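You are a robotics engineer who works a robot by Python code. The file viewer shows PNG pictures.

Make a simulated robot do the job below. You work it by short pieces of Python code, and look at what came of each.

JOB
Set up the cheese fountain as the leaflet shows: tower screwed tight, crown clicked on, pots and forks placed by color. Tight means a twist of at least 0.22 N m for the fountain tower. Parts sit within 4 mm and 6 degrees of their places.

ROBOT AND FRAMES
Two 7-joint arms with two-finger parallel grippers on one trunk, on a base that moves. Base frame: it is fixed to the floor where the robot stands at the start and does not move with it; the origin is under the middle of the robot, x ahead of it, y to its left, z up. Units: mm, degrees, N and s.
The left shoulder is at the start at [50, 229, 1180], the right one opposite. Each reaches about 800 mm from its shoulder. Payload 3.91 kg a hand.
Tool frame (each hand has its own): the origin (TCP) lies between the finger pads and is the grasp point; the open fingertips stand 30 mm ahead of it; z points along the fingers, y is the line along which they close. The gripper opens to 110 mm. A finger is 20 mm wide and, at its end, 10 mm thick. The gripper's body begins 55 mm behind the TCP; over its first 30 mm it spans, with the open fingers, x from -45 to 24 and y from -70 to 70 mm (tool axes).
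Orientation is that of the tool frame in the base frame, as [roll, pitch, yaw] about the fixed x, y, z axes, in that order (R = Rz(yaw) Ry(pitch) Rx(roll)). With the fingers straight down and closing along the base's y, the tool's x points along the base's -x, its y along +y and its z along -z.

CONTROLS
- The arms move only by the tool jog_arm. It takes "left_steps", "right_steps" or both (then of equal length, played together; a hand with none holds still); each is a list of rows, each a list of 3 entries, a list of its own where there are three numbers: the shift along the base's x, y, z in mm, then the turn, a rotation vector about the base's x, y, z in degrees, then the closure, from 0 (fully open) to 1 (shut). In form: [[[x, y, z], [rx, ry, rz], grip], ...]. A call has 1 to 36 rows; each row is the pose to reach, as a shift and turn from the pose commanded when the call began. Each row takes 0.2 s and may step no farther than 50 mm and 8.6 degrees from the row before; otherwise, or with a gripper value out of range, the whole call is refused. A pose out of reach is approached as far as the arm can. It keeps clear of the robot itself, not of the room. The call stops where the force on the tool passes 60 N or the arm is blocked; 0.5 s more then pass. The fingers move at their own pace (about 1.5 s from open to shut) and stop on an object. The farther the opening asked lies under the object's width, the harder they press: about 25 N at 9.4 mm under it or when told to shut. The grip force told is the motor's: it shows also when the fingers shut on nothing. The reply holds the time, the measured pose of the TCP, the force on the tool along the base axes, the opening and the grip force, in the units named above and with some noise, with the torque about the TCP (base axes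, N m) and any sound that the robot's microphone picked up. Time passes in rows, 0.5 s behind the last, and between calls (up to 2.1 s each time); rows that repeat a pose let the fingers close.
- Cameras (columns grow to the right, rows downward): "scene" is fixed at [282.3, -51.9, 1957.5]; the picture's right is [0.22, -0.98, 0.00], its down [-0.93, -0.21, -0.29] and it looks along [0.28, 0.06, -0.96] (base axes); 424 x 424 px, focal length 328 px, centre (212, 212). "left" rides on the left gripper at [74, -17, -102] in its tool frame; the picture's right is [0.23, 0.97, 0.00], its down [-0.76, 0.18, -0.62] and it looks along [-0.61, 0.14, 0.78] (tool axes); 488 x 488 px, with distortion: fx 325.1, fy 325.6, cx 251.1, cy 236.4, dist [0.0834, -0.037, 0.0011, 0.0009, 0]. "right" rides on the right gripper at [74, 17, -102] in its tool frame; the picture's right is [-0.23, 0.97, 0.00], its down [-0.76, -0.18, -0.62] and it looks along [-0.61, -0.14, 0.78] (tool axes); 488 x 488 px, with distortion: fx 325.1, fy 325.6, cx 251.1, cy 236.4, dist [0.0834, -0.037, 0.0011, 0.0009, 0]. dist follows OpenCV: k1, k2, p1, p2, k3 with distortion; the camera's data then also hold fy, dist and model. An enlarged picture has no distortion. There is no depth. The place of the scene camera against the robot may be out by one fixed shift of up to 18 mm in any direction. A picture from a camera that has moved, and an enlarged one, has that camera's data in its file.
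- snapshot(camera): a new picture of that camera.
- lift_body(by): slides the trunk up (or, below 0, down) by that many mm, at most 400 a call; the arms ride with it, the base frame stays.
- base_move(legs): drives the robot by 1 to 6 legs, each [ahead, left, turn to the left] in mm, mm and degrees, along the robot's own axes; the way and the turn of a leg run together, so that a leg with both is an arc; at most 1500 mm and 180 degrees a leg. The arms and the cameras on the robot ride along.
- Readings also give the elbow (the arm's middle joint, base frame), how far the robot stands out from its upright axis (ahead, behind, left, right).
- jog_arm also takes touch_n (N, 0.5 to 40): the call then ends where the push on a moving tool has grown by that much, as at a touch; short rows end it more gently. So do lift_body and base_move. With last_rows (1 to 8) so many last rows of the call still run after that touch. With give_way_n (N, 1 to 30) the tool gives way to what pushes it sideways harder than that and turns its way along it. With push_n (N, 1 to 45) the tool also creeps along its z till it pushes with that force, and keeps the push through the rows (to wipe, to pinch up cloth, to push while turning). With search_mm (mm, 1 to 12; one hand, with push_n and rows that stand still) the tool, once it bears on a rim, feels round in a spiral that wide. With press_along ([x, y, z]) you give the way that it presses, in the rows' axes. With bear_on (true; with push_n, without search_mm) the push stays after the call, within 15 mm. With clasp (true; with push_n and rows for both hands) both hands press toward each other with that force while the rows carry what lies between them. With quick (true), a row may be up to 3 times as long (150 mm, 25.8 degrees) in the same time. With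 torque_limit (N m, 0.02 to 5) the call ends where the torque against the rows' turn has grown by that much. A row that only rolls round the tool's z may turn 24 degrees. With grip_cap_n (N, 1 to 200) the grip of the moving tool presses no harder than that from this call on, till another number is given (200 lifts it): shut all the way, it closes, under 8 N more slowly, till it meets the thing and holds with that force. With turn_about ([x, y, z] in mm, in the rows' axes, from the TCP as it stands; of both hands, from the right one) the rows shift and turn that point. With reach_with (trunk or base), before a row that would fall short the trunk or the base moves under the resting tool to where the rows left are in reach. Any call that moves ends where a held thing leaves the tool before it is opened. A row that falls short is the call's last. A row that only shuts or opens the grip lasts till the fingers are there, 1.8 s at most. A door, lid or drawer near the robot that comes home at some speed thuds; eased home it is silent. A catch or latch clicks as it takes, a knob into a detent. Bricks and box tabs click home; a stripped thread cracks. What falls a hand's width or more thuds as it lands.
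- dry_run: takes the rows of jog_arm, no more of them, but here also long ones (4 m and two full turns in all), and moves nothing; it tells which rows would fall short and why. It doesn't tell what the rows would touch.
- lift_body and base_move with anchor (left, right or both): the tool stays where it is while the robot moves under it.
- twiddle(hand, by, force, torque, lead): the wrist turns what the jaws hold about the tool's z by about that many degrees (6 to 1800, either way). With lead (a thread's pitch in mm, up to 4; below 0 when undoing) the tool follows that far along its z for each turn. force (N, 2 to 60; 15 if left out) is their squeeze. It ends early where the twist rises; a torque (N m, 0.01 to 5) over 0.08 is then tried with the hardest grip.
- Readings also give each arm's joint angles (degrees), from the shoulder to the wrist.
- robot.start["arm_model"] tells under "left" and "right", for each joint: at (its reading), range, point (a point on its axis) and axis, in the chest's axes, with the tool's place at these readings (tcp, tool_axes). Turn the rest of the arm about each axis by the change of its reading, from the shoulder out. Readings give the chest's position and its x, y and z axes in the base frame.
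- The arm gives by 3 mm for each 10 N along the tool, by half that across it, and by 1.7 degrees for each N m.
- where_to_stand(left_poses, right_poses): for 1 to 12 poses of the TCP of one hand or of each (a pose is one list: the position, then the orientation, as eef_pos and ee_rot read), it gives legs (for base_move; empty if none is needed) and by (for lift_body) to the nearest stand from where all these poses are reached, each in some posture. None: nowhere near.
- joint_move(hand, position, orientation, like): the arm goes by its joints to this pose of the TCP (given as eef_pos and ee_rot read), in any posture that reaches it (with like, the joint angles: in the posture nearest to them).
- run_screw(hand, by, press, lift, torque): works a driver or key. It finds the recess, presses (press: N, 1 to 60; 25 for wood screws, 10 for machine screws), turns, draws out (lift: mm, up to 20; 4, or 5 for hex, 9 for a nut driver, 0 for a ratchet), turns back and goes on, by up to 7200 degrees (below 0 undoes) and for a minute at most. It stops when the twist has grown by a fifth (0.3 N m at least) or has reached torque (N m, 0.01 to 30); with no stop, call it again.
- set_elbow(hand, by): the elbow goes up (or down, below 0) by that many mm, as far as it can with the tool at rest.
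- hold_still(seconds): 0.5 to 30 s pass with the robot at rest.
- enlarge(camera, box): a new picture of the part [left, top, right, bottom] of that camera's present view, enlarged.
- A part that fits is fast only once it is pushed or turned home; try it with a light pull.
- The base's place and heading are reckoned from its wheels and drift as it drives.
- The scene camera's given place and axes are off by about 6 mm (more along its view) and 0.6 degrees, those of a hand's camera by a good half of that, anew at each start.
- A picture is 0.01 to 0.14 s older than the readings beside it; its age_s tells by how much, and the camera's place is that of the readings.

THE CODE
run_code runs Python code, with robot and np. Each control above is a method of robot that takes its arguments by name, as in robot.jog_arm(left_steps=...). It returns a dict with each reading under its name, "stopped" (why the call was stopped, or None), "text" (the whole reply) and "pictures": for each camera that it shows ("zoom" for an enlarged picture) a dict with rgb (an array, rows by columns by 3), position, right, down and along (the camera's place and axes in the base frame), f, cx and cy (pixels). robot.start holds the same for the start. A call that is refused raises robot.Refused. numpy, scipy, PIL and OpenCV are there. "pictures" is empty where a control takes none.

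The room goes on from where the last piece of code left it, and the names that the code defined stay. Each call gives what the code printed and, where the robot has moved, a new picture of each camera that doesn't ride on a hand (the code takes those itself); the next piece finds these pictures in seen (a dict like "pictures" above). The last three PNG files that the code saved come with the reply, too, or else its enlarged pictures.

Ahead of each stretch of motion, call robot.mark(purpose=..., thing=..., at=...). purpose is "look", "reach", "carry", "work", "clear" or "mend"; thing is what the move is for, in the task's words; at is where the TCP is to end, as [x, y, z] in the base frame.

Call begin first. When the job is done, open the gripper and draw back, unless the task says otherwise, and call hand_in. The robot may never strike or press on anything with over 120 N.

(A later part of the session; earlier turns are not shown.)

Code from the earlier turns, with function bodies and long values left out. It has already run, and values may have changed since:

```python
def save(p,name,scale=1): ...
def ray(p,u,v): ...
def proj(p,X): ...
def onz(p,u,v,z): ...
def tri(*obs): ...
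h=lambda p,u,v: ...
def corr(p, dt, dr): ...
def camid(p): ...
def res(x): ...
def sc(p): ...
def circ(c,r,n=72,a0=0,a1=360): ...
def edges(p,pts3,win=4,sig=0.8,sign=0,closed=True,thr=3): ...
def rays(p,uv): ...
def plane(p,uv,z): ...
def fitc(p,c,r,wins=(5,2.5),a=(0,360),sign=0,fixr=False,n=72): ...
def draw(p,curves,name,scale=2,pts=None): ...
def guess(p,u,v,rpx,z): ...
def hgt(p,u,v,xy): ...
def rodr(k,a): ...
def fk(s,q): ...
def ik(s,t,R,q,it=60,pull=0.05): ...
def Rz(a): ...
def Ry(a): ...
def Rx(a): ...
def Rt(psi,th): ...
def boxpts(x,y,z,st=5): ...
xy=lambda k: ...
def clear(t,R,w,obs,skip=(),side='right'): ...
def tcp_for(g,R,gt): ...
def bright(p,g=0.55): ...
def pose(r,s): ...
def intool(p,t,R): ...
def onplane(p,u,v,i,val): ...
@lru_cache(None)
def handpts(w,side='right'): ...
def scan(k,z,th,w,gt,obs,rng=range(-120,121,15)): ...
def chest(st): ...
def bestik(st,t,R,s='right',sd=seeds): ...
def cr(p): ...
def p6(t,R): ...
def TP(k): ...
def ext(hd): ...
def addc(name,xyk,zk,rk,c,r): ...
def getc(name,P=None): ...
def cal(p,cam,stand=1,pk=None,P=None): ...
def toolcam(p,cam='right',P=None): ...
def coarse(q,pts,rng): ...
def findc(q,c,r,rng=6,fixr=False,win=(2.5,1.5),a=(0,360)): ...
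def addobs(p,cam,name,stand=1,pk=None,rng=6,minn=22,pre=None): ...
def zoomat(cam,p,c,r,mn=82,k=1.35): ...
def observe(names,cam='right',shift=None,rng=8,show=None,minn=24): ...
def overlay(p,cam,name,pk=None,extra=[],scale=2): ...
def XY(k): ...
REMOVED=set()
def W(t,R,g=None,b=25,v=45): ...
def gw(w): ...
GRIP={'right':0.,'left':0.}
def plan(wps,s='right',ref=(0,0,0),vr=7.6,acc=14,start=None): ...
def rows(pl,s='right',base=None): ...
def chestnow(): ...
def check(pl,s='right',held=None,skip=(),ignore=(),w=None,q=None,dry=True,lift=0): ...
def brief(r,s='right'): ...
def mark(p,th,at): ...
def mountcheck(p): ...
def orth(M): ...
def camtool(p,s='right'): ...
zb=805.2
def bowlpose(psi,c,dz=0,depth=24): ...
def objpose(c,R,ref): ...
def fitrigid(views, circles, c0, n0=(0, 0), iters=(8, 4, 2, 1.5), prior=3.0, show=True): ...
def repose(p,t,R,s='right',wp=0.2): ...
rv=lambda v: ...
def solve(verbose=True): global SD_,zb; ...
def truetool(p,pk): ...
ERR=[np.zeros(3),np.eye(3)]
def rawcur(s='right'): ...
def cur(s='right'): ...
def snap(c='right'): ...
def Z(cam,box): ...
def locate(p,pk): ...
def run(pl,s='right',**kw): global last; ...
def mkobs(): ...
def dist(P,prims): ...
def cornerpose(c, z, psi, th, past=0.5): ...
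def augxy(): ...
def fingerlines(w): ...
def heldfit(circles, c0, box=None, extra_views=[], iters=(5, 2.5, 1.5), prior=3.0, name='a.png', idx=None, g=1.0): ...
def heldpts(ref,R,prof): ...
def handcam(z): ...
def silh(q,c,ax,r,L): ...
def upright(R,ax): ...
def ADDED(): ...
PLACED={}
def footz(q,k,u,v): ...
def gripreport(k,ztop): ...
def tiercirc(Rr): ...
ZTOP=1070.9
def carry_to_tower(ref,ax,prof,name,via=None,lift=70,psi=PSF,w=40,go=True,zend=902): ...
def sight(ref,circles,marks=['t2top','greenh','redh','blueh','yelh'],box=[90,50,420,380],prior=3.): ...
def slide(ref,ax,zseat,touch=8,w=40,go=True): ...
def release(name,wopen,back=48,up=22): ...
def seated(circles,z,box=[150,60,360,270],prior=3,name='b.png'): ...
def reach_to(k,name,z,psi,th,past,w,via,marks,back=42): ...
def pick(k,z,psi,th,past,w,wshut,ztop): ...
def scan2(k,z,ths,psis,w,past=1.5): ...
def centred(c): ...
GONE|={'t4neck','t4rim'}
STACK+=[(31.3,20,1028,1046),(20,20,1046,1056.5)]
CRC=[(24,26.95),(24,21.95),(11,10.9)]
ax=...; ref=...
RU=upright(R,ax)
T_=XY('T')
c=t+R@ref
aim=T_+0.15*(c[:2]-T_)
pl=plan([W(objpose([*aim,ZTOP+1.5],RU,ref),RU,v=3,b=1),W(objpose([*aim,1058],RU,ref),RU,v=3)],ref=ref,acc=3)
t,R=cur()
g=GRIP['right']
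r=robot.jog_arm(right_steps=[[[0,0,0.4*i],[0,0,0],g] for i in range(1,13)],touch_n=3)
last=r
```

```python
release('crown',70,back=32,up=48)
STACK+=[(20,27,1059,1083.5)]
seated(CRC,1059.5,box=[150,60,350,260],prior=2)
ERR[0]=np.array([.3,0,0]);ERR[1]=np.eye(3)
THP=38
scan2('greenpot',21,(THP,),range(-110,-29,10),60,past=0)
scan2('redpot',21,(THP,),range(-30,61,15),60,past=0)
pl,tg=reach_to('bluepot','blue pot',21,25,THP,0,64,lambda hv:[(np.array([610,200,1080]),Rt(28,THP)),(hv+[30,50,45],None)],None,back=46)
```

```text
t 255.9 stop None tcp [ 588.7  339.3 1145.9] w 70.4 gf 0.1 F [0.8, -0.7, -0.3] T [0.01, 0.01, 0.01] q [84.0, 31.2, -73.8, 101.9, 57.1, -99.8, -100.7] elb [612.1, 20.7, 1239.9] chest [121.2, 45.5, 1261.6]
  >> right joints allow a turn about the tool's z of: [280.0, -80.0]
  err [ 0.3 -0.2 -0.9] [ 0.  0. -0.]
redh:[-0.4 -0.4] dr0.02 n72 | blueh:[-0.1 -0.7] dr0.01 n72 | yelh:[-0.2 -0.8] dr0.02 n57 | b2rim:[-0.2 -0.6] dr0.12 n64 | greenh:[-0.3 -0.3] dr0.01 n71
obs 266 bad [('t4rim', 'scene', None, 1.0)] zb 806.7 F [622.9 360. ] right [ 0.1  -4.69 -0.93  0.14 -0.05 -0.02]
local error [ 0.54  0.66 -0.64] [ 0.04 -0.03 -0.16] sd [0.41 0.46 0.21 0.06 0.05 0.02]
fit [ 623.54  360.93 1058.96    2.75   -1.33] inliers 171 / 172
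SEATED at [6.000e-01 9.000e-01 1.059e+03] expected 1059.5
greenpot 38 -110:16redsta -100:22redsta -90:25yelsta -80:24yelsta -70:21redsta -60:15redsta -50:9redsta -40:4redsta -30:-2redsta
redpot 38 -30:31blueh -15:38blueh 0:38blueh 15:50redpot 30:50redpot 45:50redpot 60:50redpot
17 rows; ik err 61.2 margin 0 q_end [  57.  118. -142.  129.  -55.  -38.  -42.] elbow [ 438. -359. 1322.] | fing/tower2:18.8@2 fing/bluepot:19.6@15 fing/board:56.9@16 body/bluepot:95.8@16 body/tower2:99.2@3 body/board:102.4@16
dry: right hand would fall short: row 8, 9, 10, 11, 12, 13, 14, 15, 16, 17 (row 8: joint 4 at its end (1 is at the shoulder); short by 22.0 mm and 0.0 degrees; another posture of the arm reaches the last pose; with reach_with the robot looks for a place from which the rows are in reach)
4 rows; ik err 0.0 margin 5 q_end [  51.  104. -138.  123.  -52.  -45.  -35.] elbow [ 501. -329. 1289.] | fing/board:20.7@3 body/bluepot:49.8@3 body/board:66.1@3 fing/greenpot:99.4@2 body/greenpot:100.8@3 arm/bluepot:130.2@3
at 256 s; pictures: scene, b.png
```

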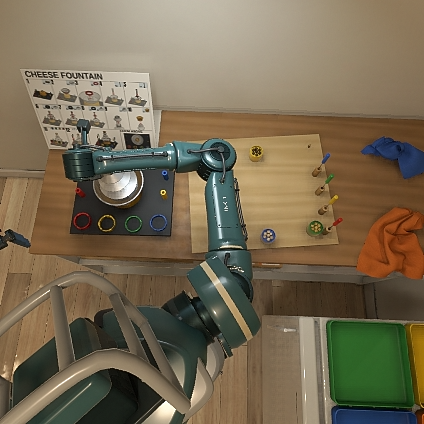

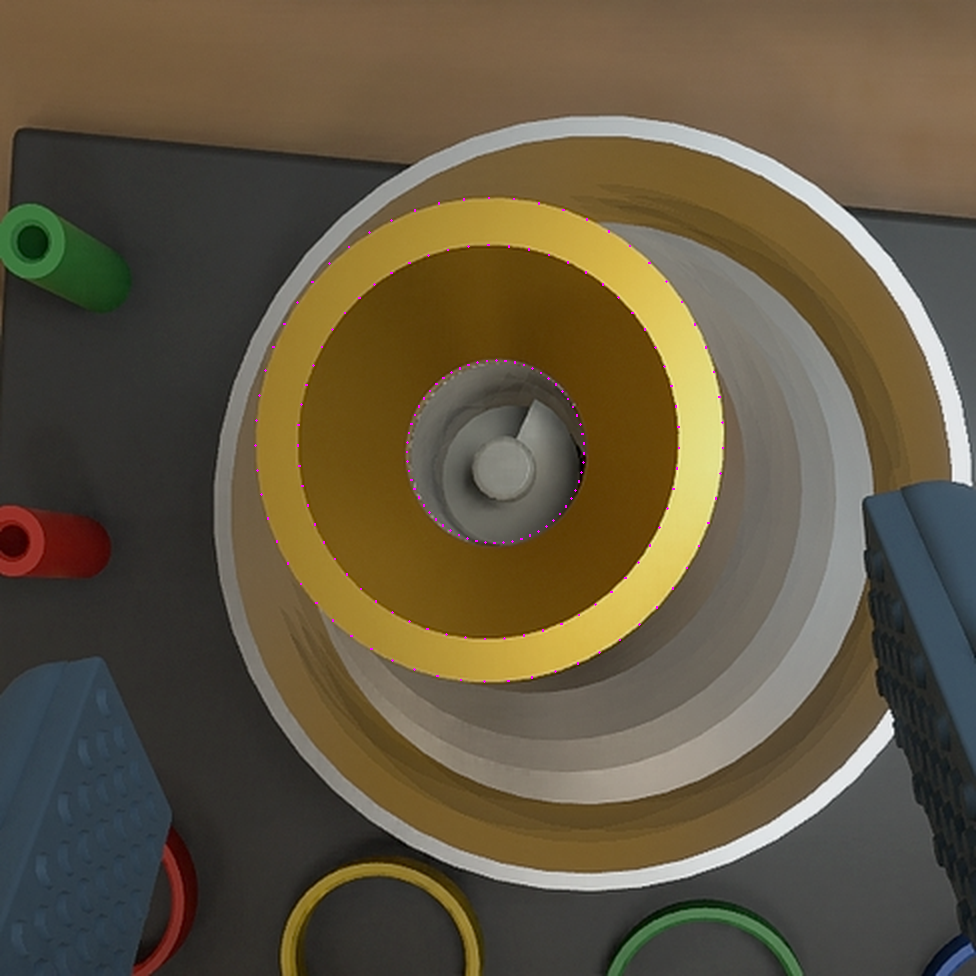

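```python
PSP=-60
pl,tg=reach_to('bluepot','blue pot',21,PSP,THP,0,64,lambda hv:[(np.array([600,230,1110]),Rt(15,34)),(np.array([600,20,930]),Rt(-35,THP))],None,back=46)
```

```text
16 rows; ik err 0.0 margin 7 q_end [  45.   86. -102.  133.   35.  -92.   -8.] elbow [ 561. -272. 1229.] | fing/bluepot:21.0@15 fing/tower2:25.3@2 fing/board:56.9@15 body/bluepot:95.8@15 body/tower2:99.5@3 body/board:102.4@15
dry: every row is in reach
4 rows; ik err 0.0 margin 12 q_end [  39.   85. -101.  125.   32.  -84.   -9.] elbow [ 560. -272. 1223.] | fing/board:20.7@3 body/bluepot:49.8@3 body/board:66.1@3 fing/greenpot:128.0@3 arm/bluepot:130.2@3 fing/redstand:179.7@3
at 256 s; pictures: scene
```

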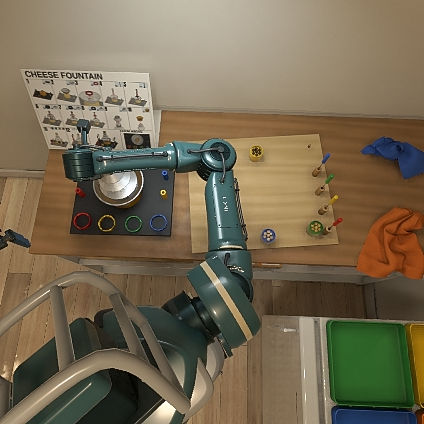

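```python
def direct(k,name,z,psi,th,past,w,wshut,via,back=46,go=True):
    tg,Rg=cornerpose(XY(k),zb+z,psi,th,past=past);hov=tg-Rg[:,2]*back
    pl=plan([W(a,Rg if R_ is None else R_,gw(w),b=60) for a,R_ in via(hov)]+[W(hov,Rg,gw(w),b=18),W(tg,Rg,gw(w),v=22)]);check(pl,skip=(k,))
    print('own clearance',min(dist(handpts(int(w))[0]@R.T+t,mkobs()[k]) for t,R,g in pl).round(1))
    if go: mark('reach',name,tg);run(pl+[(tg,Rg,gw(wshut))])
direct('bluepot','blue pot',21,PSP,THP,0,64,36,lambda hv:[(np.array([600,230,1110]),Rt(15,34)),(np.array([600,20,930]),Rt(-35,THP))])
gripreport('bluepot',46)
POTC=[(46,24.0),(46,21.7)]
def coarse_init(circles,c0,box):
    q=handcam(Z('right',box));c=np.array(c0,float)+[0,0,circles[0][0]]
    d=coarse(q,circ(c,circles[0][1],72),20);return plane(q,proj(q,c)+d,c[2])[0]-[0,0,circles[0][0]]
PB=[150,110,350,310]
ref,ax,c,Rm=heldfit(POTC,coarse_init(POTC,centred([*XY('bluepot'),zb]),PB),box=PB,iters=(4,3,2,1.2),name='b.png',prior=.1,g=.8);print(ref,ax)
ss=Z('scene',[70,130,140,200]);q=cal(ss,'scene');F=XY('F')
c_,Rm_,cv=fitrigid([(q,[0,1])],CRC,np.array([*F,1059.4]),iters=(2.5,1.5),prior=5);draw(q,cv+[circ([*F,1059.4],20)],'a.png')
```

```text
18 rows; ik err 0.0 margin 7 q_end [  41.   85. -104.  125.   32.  -84.   -8.] elbow [ 561. -271. 1224.] | fing/board:20.7@17 fing/tower2:24.6@2 body/bluepot:49.8@17 body/board:66.1@17 body/tower2:99.8@4 fing/yelh:123.4@8
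dry: every row is in reach
own clearance 8.0
t 260.5 stop None tcp [ 564.8 -171.   858.2] w 46.4 gf 24.9 F [0.0, -0.5, 1.2] T [0.01, 0.03, 0.02] q [28.8, 85.4, -91.2, 125.6, 31.2, -84.7, -9.3] elb [560.1, -272.7, 1223.2] chest [121.1, 45.5, 1261.6]
  >> right joints allow a turn about the tool's z of: [180.0, -160.0]
  err [0.3 0.1 1. ] [ 0.  -0.   0.1]
corner above board 22.0 top centre in tool [ 5.2  0.4 11.1]
fit [ 571.04 -180.64  807.24    0.      0.  ] inliers 73 / 73
[-22.45867242  -0.30274754  47.12829538] [ 6.15683659e-01 -4.68830835e-05 -7.87993420e-01]
fit [ 6.23260e+02  3.60170e+02  1.05923e+03  6.00000e-02 -1.40000e-01] inliers 139 / 142
at 261 s; pictures: scene, b.png, a.png
```

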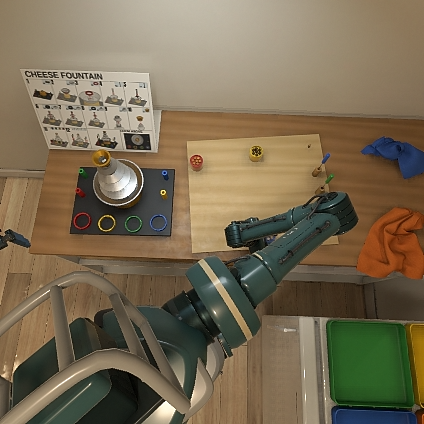

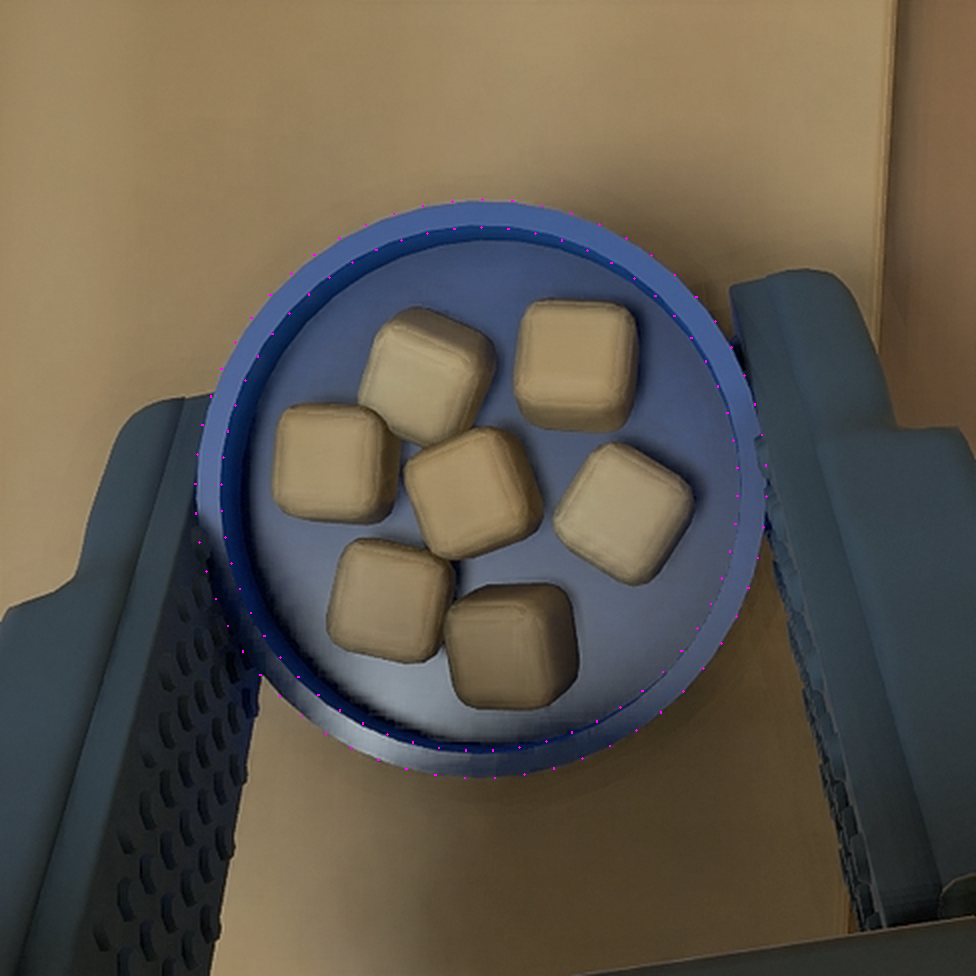

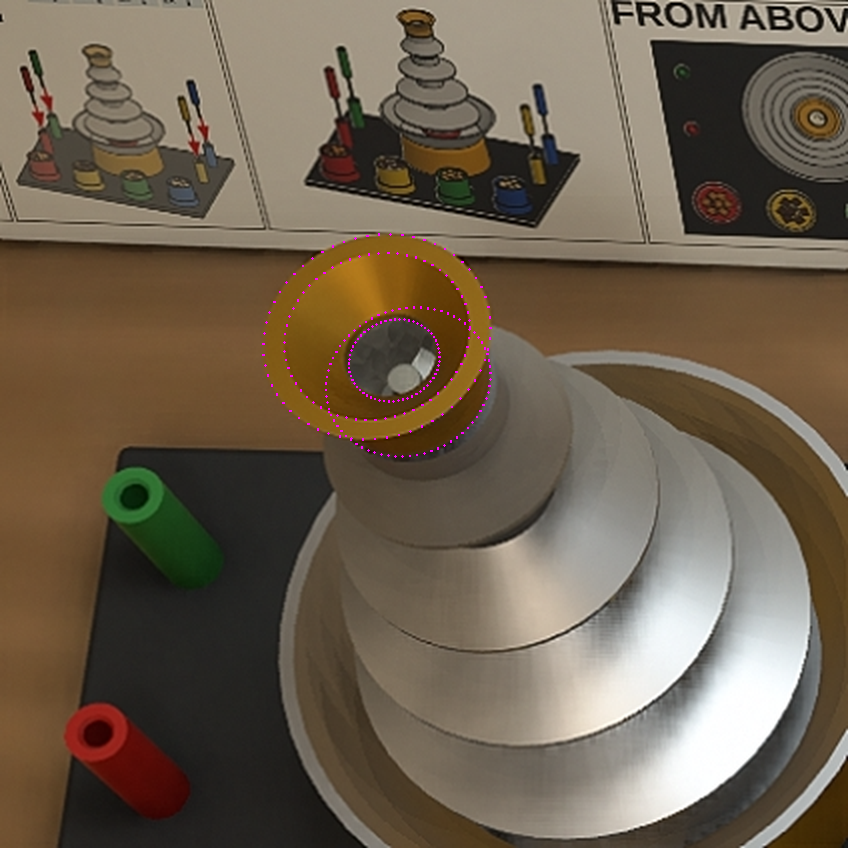

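```python
import inspect
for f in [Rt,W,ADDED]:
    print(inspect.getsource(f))
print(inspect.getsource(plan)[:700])
print(REMOVED,GONE,PLACED.keys() if 'PLACED' in globals() else None)
for k in ['bluering','greenring','yelring','redring','blueh','yelh','redh','greenh','bluepot','greenpot','yelpot','redpot','bluestand','greenstand','yelstand','redstand']: print(k,getc(k))
print(cur())
p=snap();save(p,'a.png',2)
s=snap('scene');save(s,'b.png',2)
```

```text
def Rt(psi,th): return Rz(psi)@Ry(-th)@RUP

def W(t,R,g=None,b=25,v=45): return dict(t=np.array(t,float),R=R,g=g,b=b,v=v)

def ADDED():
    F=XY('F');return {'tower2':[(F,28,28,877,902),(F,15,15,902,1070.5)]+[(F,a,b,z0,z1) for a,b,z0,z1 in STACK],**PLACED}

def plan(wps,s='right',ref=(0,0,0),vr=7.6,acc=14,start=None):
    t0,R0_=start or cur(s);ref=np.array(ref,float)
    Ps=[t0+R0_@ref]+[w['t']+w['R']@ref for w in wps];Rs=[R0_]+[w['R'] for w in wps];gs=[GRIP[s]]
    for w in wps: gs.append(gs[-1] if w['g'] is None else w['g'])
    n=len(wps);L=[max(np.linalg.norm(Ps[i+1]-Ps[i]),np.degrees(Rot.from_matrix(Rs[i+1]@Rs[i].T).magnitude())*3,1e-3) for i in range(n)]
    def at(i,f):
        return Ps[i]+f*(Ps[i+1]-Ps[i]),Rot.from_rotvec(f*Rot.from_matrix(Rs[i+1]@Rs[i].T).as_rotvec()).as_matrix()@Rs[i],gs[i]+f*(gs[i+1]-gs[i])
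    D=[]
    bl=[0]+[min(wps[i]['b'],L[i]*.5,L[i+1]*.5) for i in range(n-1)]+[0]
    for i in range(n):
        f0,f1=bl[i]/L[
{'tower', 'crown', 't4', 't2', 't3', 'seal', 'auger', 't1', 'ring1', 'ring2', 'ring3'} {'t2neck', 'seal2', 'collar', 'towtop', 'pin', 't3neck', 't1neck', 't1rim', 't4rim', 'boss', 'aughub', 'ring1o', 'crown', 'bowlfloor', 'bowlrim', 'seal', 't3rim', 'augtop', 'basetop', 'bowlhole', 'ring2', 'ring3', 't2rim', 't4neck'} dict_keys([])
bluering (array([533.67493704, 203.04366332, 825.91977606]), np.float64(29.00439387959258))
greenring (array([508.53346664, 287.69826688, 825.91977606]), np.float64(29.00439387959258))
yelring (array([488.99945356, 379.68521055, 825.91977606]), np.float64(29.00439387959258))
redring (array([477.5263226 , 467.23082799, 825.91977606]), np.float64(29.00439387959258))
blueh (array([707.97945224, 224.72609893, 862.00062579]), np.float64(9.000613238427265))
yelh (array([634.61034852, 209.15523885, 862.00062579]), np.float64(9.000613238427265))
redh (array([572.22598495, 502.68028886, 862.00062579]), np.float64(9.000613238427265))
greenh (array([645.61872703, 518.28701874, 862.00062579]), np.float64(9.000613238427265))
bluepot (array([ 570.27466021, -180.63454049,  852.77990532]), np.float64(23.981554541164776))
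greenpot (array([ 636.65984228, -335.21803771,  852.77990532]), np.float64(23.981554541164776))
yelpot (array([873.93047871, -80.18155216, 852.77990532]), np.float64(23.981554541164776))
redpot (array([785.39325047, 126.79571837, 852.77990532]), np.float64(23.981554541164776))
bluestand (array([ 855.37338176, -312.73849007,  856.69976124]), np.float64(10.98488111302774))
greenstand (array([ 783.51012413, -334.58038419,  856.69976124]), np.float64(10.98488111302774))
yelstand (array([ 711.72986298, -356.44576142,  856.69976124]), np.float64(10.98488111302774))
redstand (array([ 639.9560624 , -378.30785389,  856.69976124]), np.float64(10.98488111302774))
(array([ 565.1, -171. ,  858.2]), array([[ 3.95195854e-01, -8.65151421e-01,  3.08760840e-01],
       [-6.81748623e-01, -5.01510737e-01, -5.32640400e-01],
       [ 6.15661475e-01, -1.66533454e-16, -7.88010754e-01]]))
at 261 s; pictures: a.png, b.png
```

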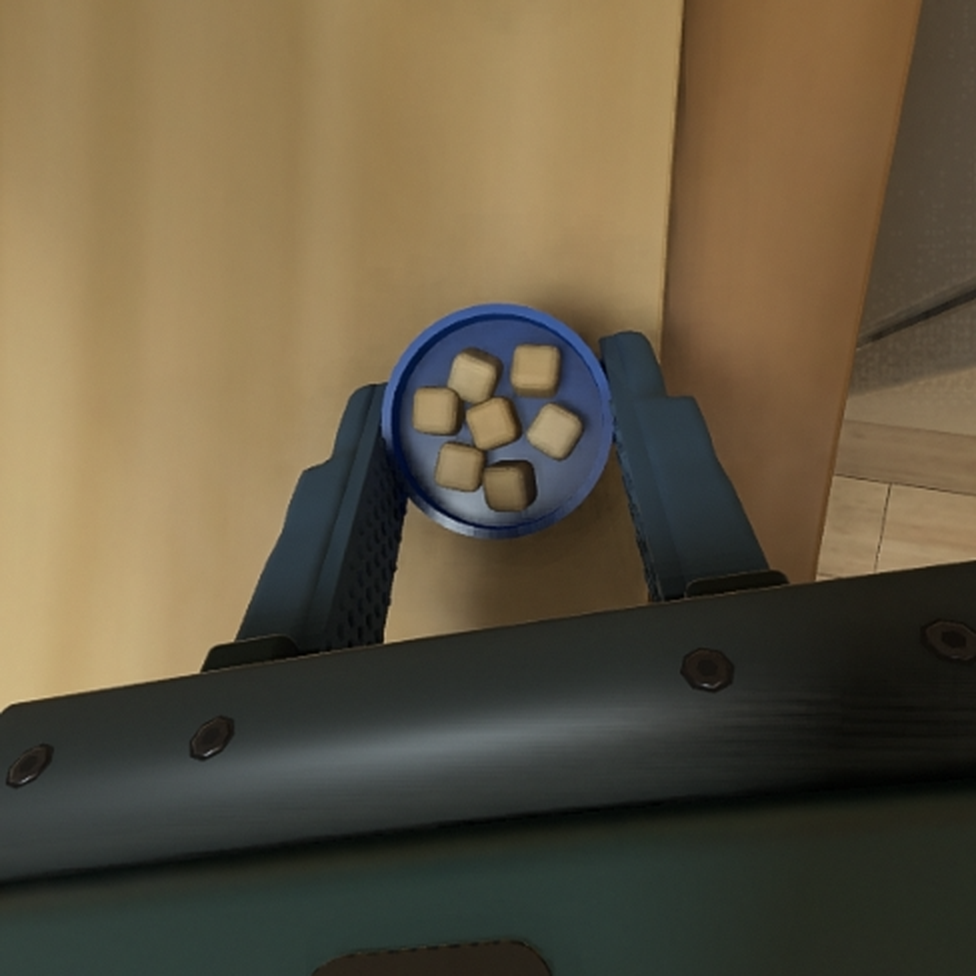

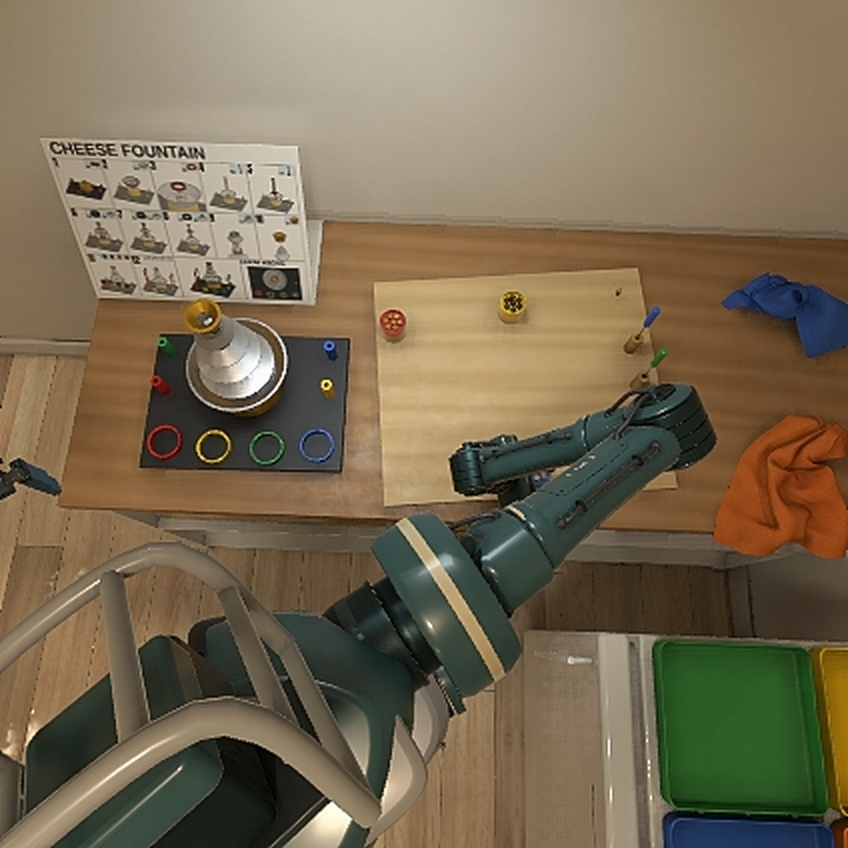

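```python
z=Z('scene',[40,112,160,158]);save(z,'a.png',2)
REMOVED.add('bluepot');GONE.add('bluepot')
t,R=cur()
POTP=[(0,24),(23,24),(46,24)]
held=heldpts(ref,R,POTP)
for psi in (0,10,20,30):
    Rp=upright(Rt(psi,38),ax)
    c=np.r_[XY('bluering'),830.5]
    c0=t+R@ref
    pl=plan([W(objpose(c0+[0,0,42],R,ref),R,b=30),W(objpose([565,50,858],Rt(psi-25,38),ref),Rt(psi-25,38),b=100),W(objpose(c+[0,-5,22],Rp,ref),Rp,b=18),W(objpose(c,Rp,ref),Rp,v=25)],ref=ref)
    print(psi);check(pl,held=held,w=46)
```

```text
0
13 rows; ik err 0.0 margin 3 q_end [  52.   34.  -94.  112.   22. -104.  -52.] elbow [ 580.  -33. 1096.] | held/bluering:4.9@12 fing/bluering:26.1@12 fing/board:30.0@0 held/greenring:35.9@12 fing/greenring:38.6@12 fing/bowl:64.5@11
dry: every row is in reach
10
14 rows; ik err 0.0 margin 7 q_end [  49.   38.  -93.  116.   15. -100.  -61.] elbow [ 581.  -57. 1093.] | held/bluering:4.9@13 fing/bluering:26.1@13 fing/board:29.9@0 held/greenring:35.6@13 fing/greenring:37.4@13 fing/bowl:65.8@12
dry: every row is in reach
20
15 rows; ik err 0.0 margin 7 q_end [ 46.  42. -91. 119.  10. -93. -71.] elbow [ 581.  -83. 1092.] | held/bluering:4.9@14 fing/bluering:26.1@14 fing/board:30.3@0 held/greenring:36.0@14 fing/greenring:37.4@14 fing/bowl:68.1@13
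dry: every row is in reach
30
16 rows; ik err 0.0 margin 6 q_end [ 44.  46. -89. 122.   7. -86. -80.] elbow [ 582. -108. 1096.] | held/bluering:4.9@15 fing/bluering:26.1@15 fing/board:30.6@0 held/greenring:35.7@15 fing/greenring:38.5@15 fing/yelh:67.4@15
dry: every row is in reach
at 261 s; pictures: scene, a.png
```

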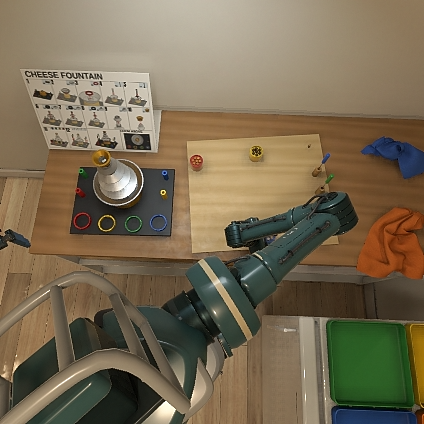

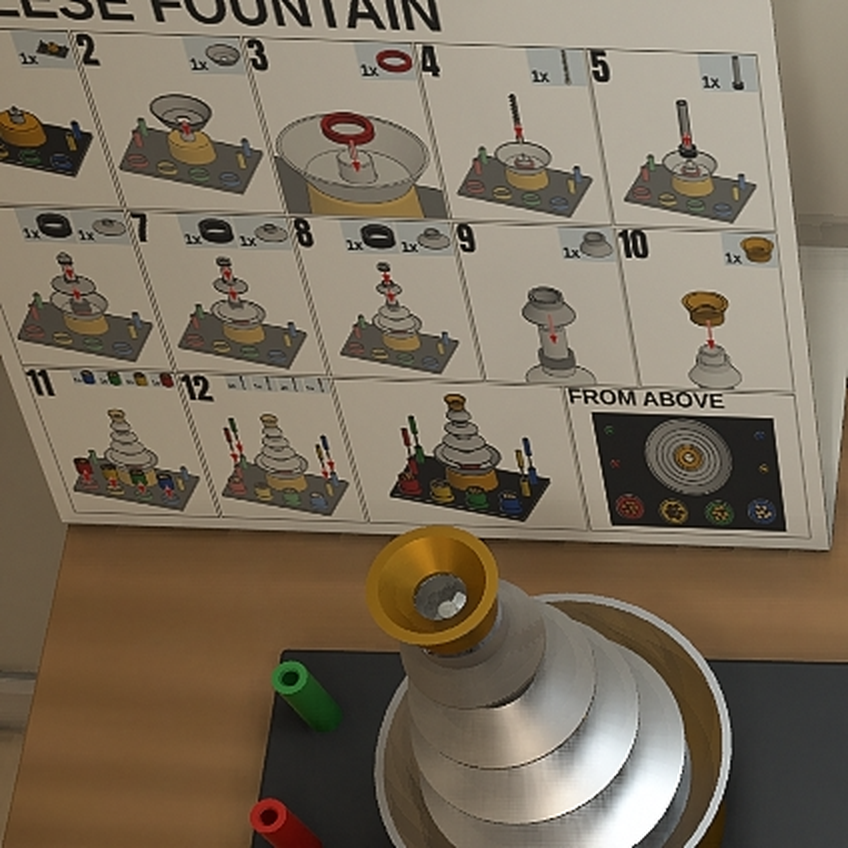

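```python
print([j['range'] for j in robot.start['arm_model']['right']['joints']] if 'joints' in robot.start['arm_model']['right'] else robot.start['arm_model']['right'])
def qtrace(pl,q=None,s='right',every=1):
    c,Rc=chestnow();q=np.array(last[s+'_joint angles'] if q is None else q,float)
    for i,(t,R,g) in enumerate(pl):
        q,err,m=ik(s,Rc.T@(t-c),Rc.T@R,q,it=11,pull=0.01)
        if i%every==0 or i==len(pl)-1: print(i,t.round(),q.round(),round(err,1),round(m))
    return q
psi=20
Rp=upright(Rt(psi,38),ax)
pl=plan([W(objpose(c0+[0,0,42],R,ref),R,b=30),W(objpose([590,30,856],Rt(psi-35,38),ref),Rt(psi-35,38),b=100),W(objpose(c+[3,-10,22],Rp,ref),Rp,b=18),W(objpose(c,Rp,ref),Rp,v=25)],ref=ref)
qtrace(pl);check(pl,held=held,w=46)
```

```text
{'at': [90.87, 43.1, -58.17, 126.55, 111.25, -115.08, 88.42], 'range': [[-66.0, 170.0], [-23.0, 147.0], [-147.0, 147.0], [2.0, 144.0], [-164.0, 164.0], [-115.0, 115.0], [-172.0, 172.0]], 'point': [[50.0, -164.6, 0.0], [50.0, -229.0, 0.0], [117.9, -292.5, 1.0], [287.8, -428.4, 14.1], [308.7, -345.1, 61.4], [313.9, -160.4, 147.9], [313.8, -160.4, 92.9]], 'axis': [[0.0, -1.0, 0.0], [0.0151, 0.0, -0.9999], [0.7301, -0.6832, 0.011], [-0.3731, -0.3851, 0.8441], [0.0251, 0.9053, 0.4241], [0.9996, -0.0276, -0.0002], [-0.0002, 0.0002, -1.0]], 'slides': [False, False, False, False, False, False, False], 'tcp': [313.8, -160.4, -42.1], 'tool_axes': [[-1.0, 0.0001, 0.0002], [0.0001, 1.0, 0.0002], [-0.0002, 0.0002, -1.0]]}
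0 [ 565. -171.  867.] [ 29.  87. -90. 127.  32. -85. -10.] 0.0 17
1 [ 565. -170.  888.] [ 30.  90. -89. 131.  33. -87. -11.] 0.0 13
2 [ 567. -145.  901.] [ 31.  88. -87. 134.  32. -91. -15.] 0.0 10
3 [ 569. -111.  902.] [ 32.  83. -86. 134.  29. -95. -20.] 0.0 10
4 [571. -78. 903.] [ 33.  79. -85. 135.  26. -99. -25.] 0.0 9
5 [573. -44. 904.] [  35.   74.  -85.  134.   24. -101.  -31.] 0.0 10
6 [574. -11. 905.] [  37.   70.  -85.  133.   21. -102.  -38.] 0.0 11
7 [571.  22. 906.] [  39.   66.  -85.  132.   19. -102.  -44.] 0.0 12
8 [567.  56. 906.] [  41.   61.  -86.  131.   17. -102.  -49.] 0.0 13
9 [559.  89. 906.] [  43.   57.  -88.  130.   15. -101.  -55.] 0.0 14
10 [548. 122. 905.] [  45.   53.  -89.  128.   14. -100.  -60.] 0.0 15
11 [537. 154. 904.] [ 47.  49. -90. 127.  13. -98. -65.] 0.0 17
12 [529. 181. 903.] [ 48.  45. -91. 125.  13. -96. -69.] 0.0 19
13 [524. 195. 889.] [ 48.  43. -91. 121.  11. -94. -70.] 0.0 21
14 [523. 199. 881.] [ 47.  42. -92. 119.  11. -93. -70.] 0.0 22
15 rows; ik err 0.0 margin 9 q_end [ 47.  42. -92. 119.  11. -93. -70.] elbow [ 582.  -82. 1094.] | held/bluering:4.9@14 fing/bluering:26.1@14 fing/board:30.3@0 held/greenring:36.0@14 fing/greenring:37.4@14 held/yelh:65.6@12
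dry: every row is in reach
at 261 s; pictures: scene
```

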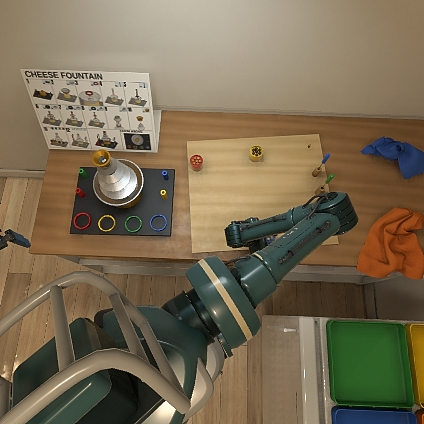

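```python
mark('carry','blue pot',objpose(np.r_[XY('bluering'),811.6],Rp,ref))
run(pl)
p,pk=observe(['yelh','blueh','greenring','b2rim','bluering']);solve(False);locate(p,pk)
t,R=cur();print('pot bottom',(t+R@ref).round(1),'ring',XY('bluering'))
save(p,'a.png',2)
z=Z('right',PB);save(z,'b.png',2)
```

```text
t 263.9 stop None tcp [523.8 202.2 881. ] w 46.4 gf 24.7 F [0.5, 1.3, -0.8] T [-0.01, 0.0, 0.01] q [51.1, 41.1, -96.9, 118.6, 12.3, -92.6, -66.7] elb [587.0, -67.3, 1104.9] chest [122.0, 45.9, 1263.6]
  >> right joints allow a turn about the tool's z of: [280.0, -140.0]
  err [ 1.   3.3 -0.5] [-0.23 -0.3   0.05]
yelh:out | blueh:out | greenring:[0.2 2.2] dr0.03 n58 | b2rim:out | bluering:miss
obs 267 bad [('t4rim', 'scene', None, 1.0)] zb 806.7 F [622.9 360.1] right [ 0.11 -4.67 -0.93  0.14 -0.05 -0.01]
local error [-0.1  -2.12 -0.54] [-0.07 -0.04 -0.  ] sd [0.36 0.37 0.41 0.09 0.09 0.1 ]
pot bottom [534.5 204.  829.5] ring [533.67718374 203.09463863]
at 264 s; pictures: scene, a.png, b.png
```

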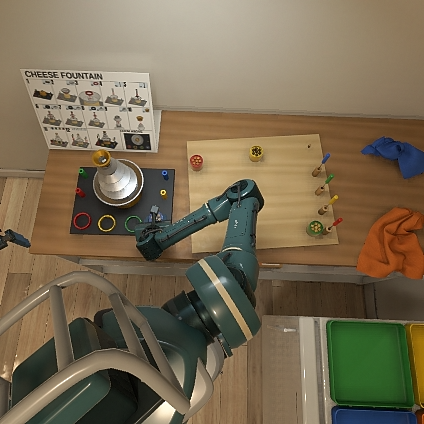

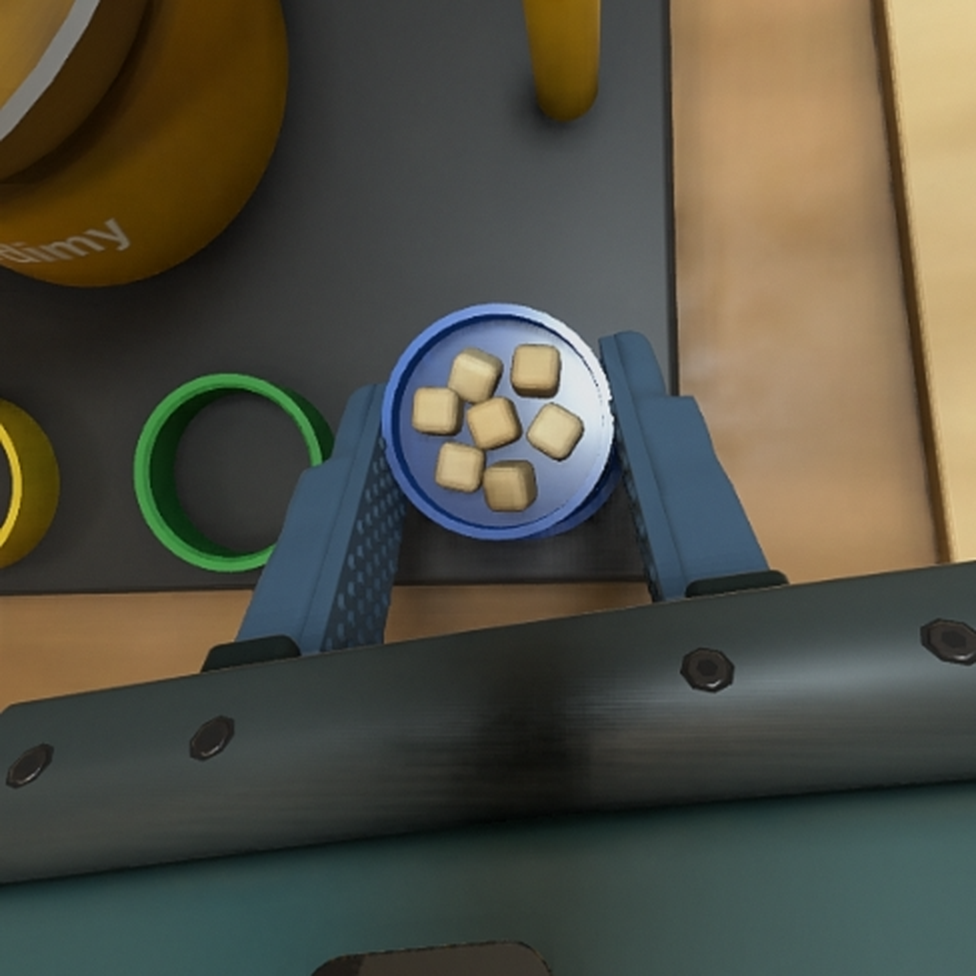

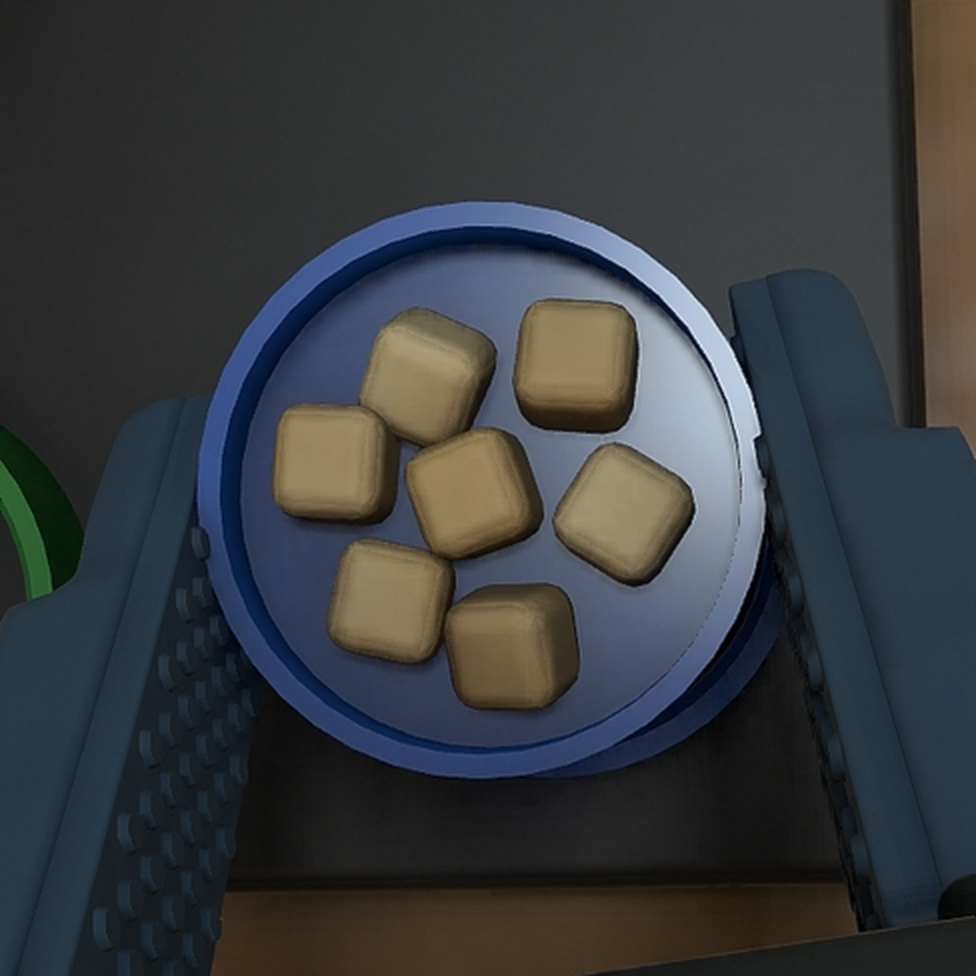

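```python
def lower(xy,z,ref,ax,touch=6,v=5,pre=2.0,hold=0):
    t,R=cur();c0=t+R@ref;Rn=upright(R,ax)
    pl=plan([W(objpose([xy[0],xy[1],c0[2]-pre],Rn,ref),Rn,b=1,v=v),W(objpose([xy[0],xy[1],z],Rn,ref),Rn,v=v)],ref=ref)
    out=run(pl,touch_n=touch);t,R=cur();print('bottom',(t+R@ref).round(1),'tilt',round(np.degrees(np.arccos((R@ax)[2])),2));return out
lower(XY('bluering'),810.2,ref,ax)
p=snap();save(p,'a.png',2)
```

```text
t 265.8 stop stopped in row 5 (right hand): the force on the tool changed by as much as was asked; the commanded pose now lies on the row's line, as far along as the tool got tcp [521.3 198.9 863.4] w 46.4 gf 25.4 F [-0.1, 0.1, 0.6] T [-0.01, 0.05, 0.01] q [49.4, 40.6, -97.8, 116.4, 10.2, -90.4, -65.5] elb [586.4, -73.6, 1100.0] chest [121.9, 45.8, 1263.5]
  >> right joints allow a turn about the tool's z of: [270.0, -140.0] / stopped in row 5 (right hand): the force on the tool changed by as much as was asked; the commanded pose now lies on the row's line, as far along as the tool got
  err [-1.9 -2.2  1.7] [ 0.14 -0.39 -0.09]
bottom [532.1 201.  812. ] tilt 0.41
at 266 s; pictures: scene, a.png
```

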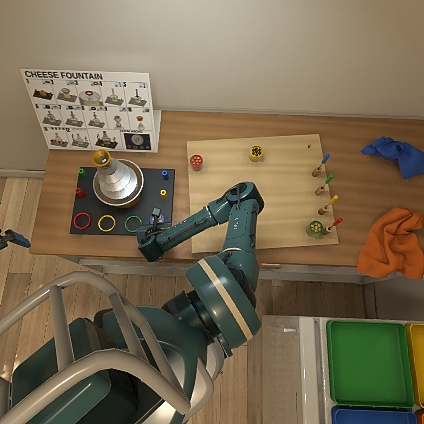

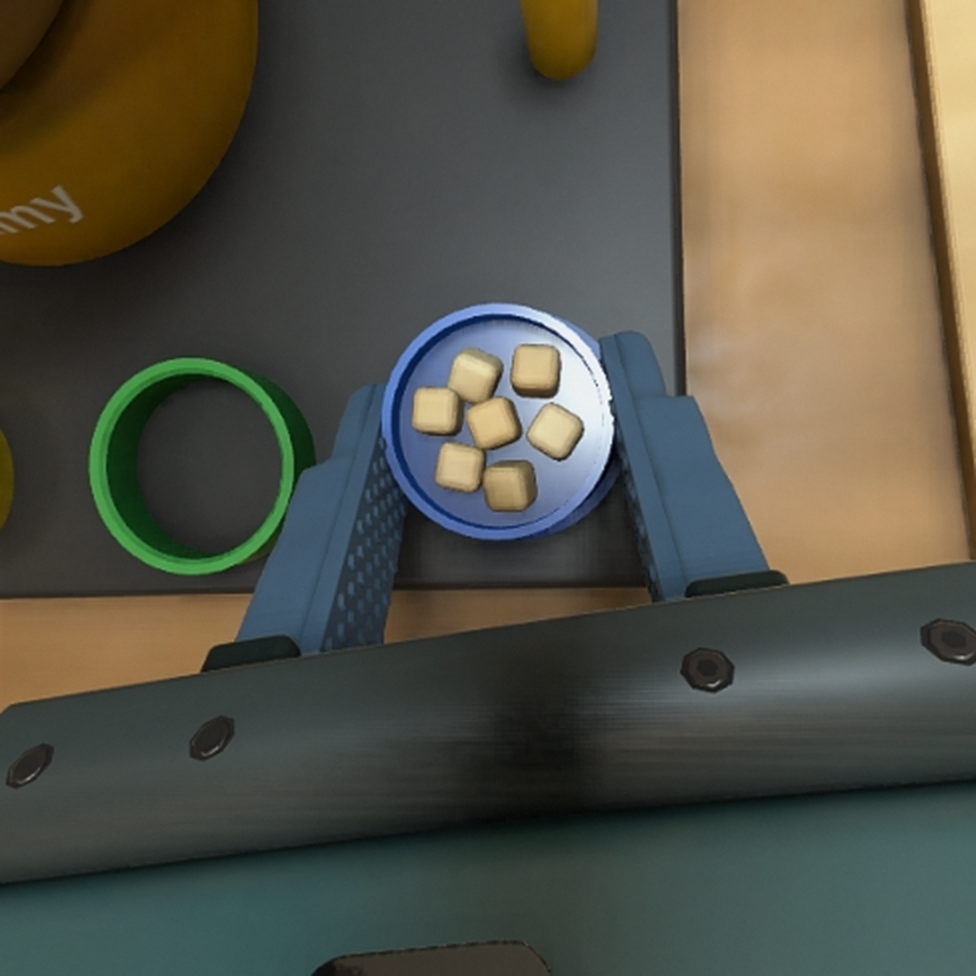

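```python
p,pk=observe(['greenring']);solve(False);locate(p,pk)
t,R=cur();print('pot bottom',(t+R@ref).round(1),'ring',XY('bluering'))
PLACED['bluepot2']=[(XY('bluering'),24,24,811.6,858)]
scan2('greenpot',21,[38],[-70,-80,-90,-100],64,0)
z=Z('scene',[295,195,345,245]);save(z,'a.png',2)
```

```text
greenring:[-0.2  0.4] dr-0.05 n72
obs 268 bad [('t4rim', 'scene', None, 1.0)] zb 806.7 F [622.9 360.1] right [ 0.11 -4.68 -0.92  0.14 -0.06 -0.01]
local error [ 0.67 -0.34 -0.03] [0.02 0.1  0.05] sd [0.32 0.35 0.39 0.09 0.09 0.1 ]
pot bottom [532.7 202.9 812.5] ring [533.67291391 203.11197908]
greenpot 38 -70:22redsta -80:23yelsta -90:23yelsta -100:22yelsta
at 266 s; pictures: a.png
```

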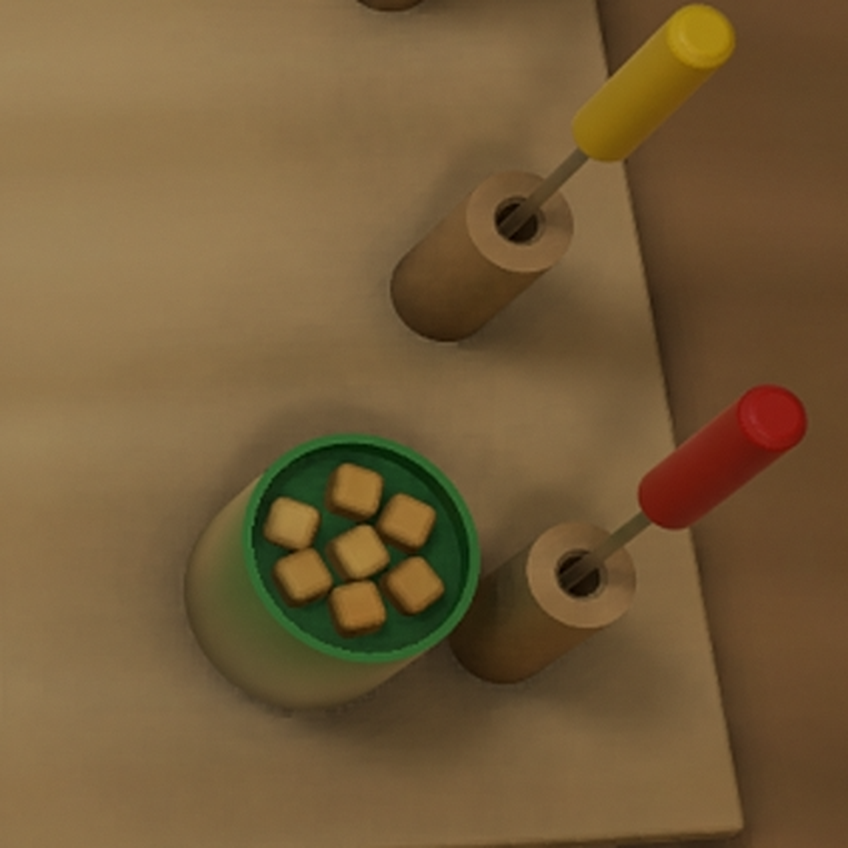

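```python
def leave(wopen,back=30,up=42):
    t,R=cur();d=R[:,2]*[1,1,0];d/=max(np.linalg.norm(d),1e-6);return t,R,t-d*back+[0,0,up]
t,R,b=leave(64,back=12,up=48)
tg,Rg=cornerpose(XY('greenpot'),zb+21,-78,38,past=0);hov=tg-Rg[:,2]*46
GRIP['right']=gw(64)
plA=plan([W(b,R,gw(64),b=25,v=35),W([585,20,915],Rt(-20,38),gw(64),b=100),W([610,-220,905],Rt(-70,38),gw(64),b=60),W(hov,Rg,gw(64),b=18),W(tg,Rg,gw(64),v=22)])
qtrace(plA,every=2);check(plA,skip=('greenpot','bluepot2'))
O=mkobs()
for k in('greenpot','bluepot2'): print(k,[round(float(dist(handpts(64)[0]@R_.T+t_,O[k])),1) for t_,R_,g in plA])
```

```text
0 [520. 198. 872.] [ 50.  41. -97. 118.  11. -92. -66.] 0.0 23
2 [520. 174. 912.] [  51.   44.  -94.  127.   14. -100.  -64.] 0.0 15
4 [547. 109. 913.] [  47.   53.  -91.  130.   16. -103.  -55.] 0.0 12
6 [571.  44. 914.] [  44.   63.  -88.  132.   20. -103.  -45.] 0.0 12
8 [588. -24. 913.] [  40.   73.  -86.  133.   25. -100.  -36.] 0.0 11
10 [597. -95. 910.] [ 37.  83. -85. 132.  31. -94. -26.] 0.0 12
12 [ 604. -166.  907.] [ 34.  92. -86. 128.  38. -85. -20.] 0.0 16
14 [ 616. -245.  901.] [ 31. 100. -88. 120.  45. -73. -17.] 0.0 24
16 [ 631. -307.  880.] [ 28. 101. -91. 109.  48. -62. -19.] 0.0 35
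18 [ 634. -324.  857.] [ 25.  98. -93. 104.  47. -57. -18.] 0.0 40
19 rows; ik err 0.0 margin 11 q_end [ 25.  98. -93. 104.  47. -57. -18.] elbow [ 537. -300. 1285.] | fing/bluering:16.7@0 fing/board:20.7@18 fing/yelstand:23.2@18 fing/greenring:24.6@0 fing/redstand:27.0@18 body/redfork:32.7@18
dry: every row is in reach
greenpot [474.2, 475.0, 454.5, 421.1, 385.9, 349.9, 314.4, 279.5, 245.1, 211.4, 178.7, 147.5, 118.2, 89.1, 54.8, 27.9, 9.8, 8.0, 8.0]
bluepot2 [7.8, 10.1, 24.1, 24.8, 41.5, 75.5, 108.0, 141.5, 173.5, 204.7, 237.9, 273.0, 309.7, 349.3, 395.1, 436.4, 457.9, 468.3, 473.0]
at 266 s; pictures: scene
```

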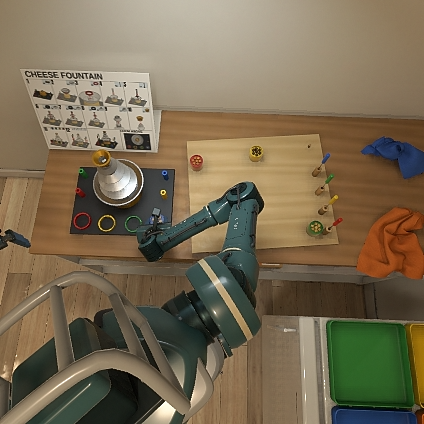

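```python
GRIP['right']=gw(36)
release('blue pot',64,back=10,up=44)
ERR[0]=np.array([.3,0,0]);ERR[1]=np.eye(3)
direct('greenpot','green pot',21,-78,38,0,64,36,via=lambda hv:[([585,20,912],Rt(-20,38)),([610,-220,905],Rt(-70,38))])
gripreport('greenpot',46)
p=snap();save(p,'a.png',2)
z=Z('scene',[120,190,185,245]);save(z,'b.png',2)
```

```text
t 267.3 stop None tcp [512.8 195.7 908.4] w 64.5 gf 0.0 F [0.1, -0.7, -0.5] T [-0.02, -0.05, 0.02] q [52.0, 41.9, -95.4, 124.3, 13.7, -97.3, -66.8] elb [593.0, -71.9, 1113.6] chest [122.0, 45.9, 1263.6]
  >> right joints allow a turn about the tool's z of: [270.0, -140.0]
  err [0.9 0.2 1. ] [-0. -0.  0.]
18 rows; ik err 0.0 margin 12 q_end [ 25.  98. -93. 104.  47. -57. -18.] elbow [ 537. -300. 1285.] | fing/board:20.7@17 fing/bluepot2:21.0@0 fing/yelstand:23.2@17 fing/redstand:27.0@17 body/redfork:32.7@17 fing/yelfork:36.0@17
dry: every row is in reach
own clearance 8.0
t 271.9 stop None tcp [ 633.7 -326.3  857.3] w 46.6 gf 25.1 F [-1.1, -1.3, 1.7] T [-0.02, 0.02, 0.01] q [30.0, 98.3, -97.4, 103.5, 46.9, -56.8, -18.7] elb [534.0, -300.9, 1286.0] chest [121.7, 45.9, 1263.2]
  >> right joints allow a turn about the tool's z of: [190.0, -150.0]
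  err [-0.3 -1.9  0.1] [ 0.42 -0.07  0.22]
corner above board 21.0 top centre in tool [ 4.5 -0.7  9.3]
at 272 s; pictures: scene, a.png, b.png
```

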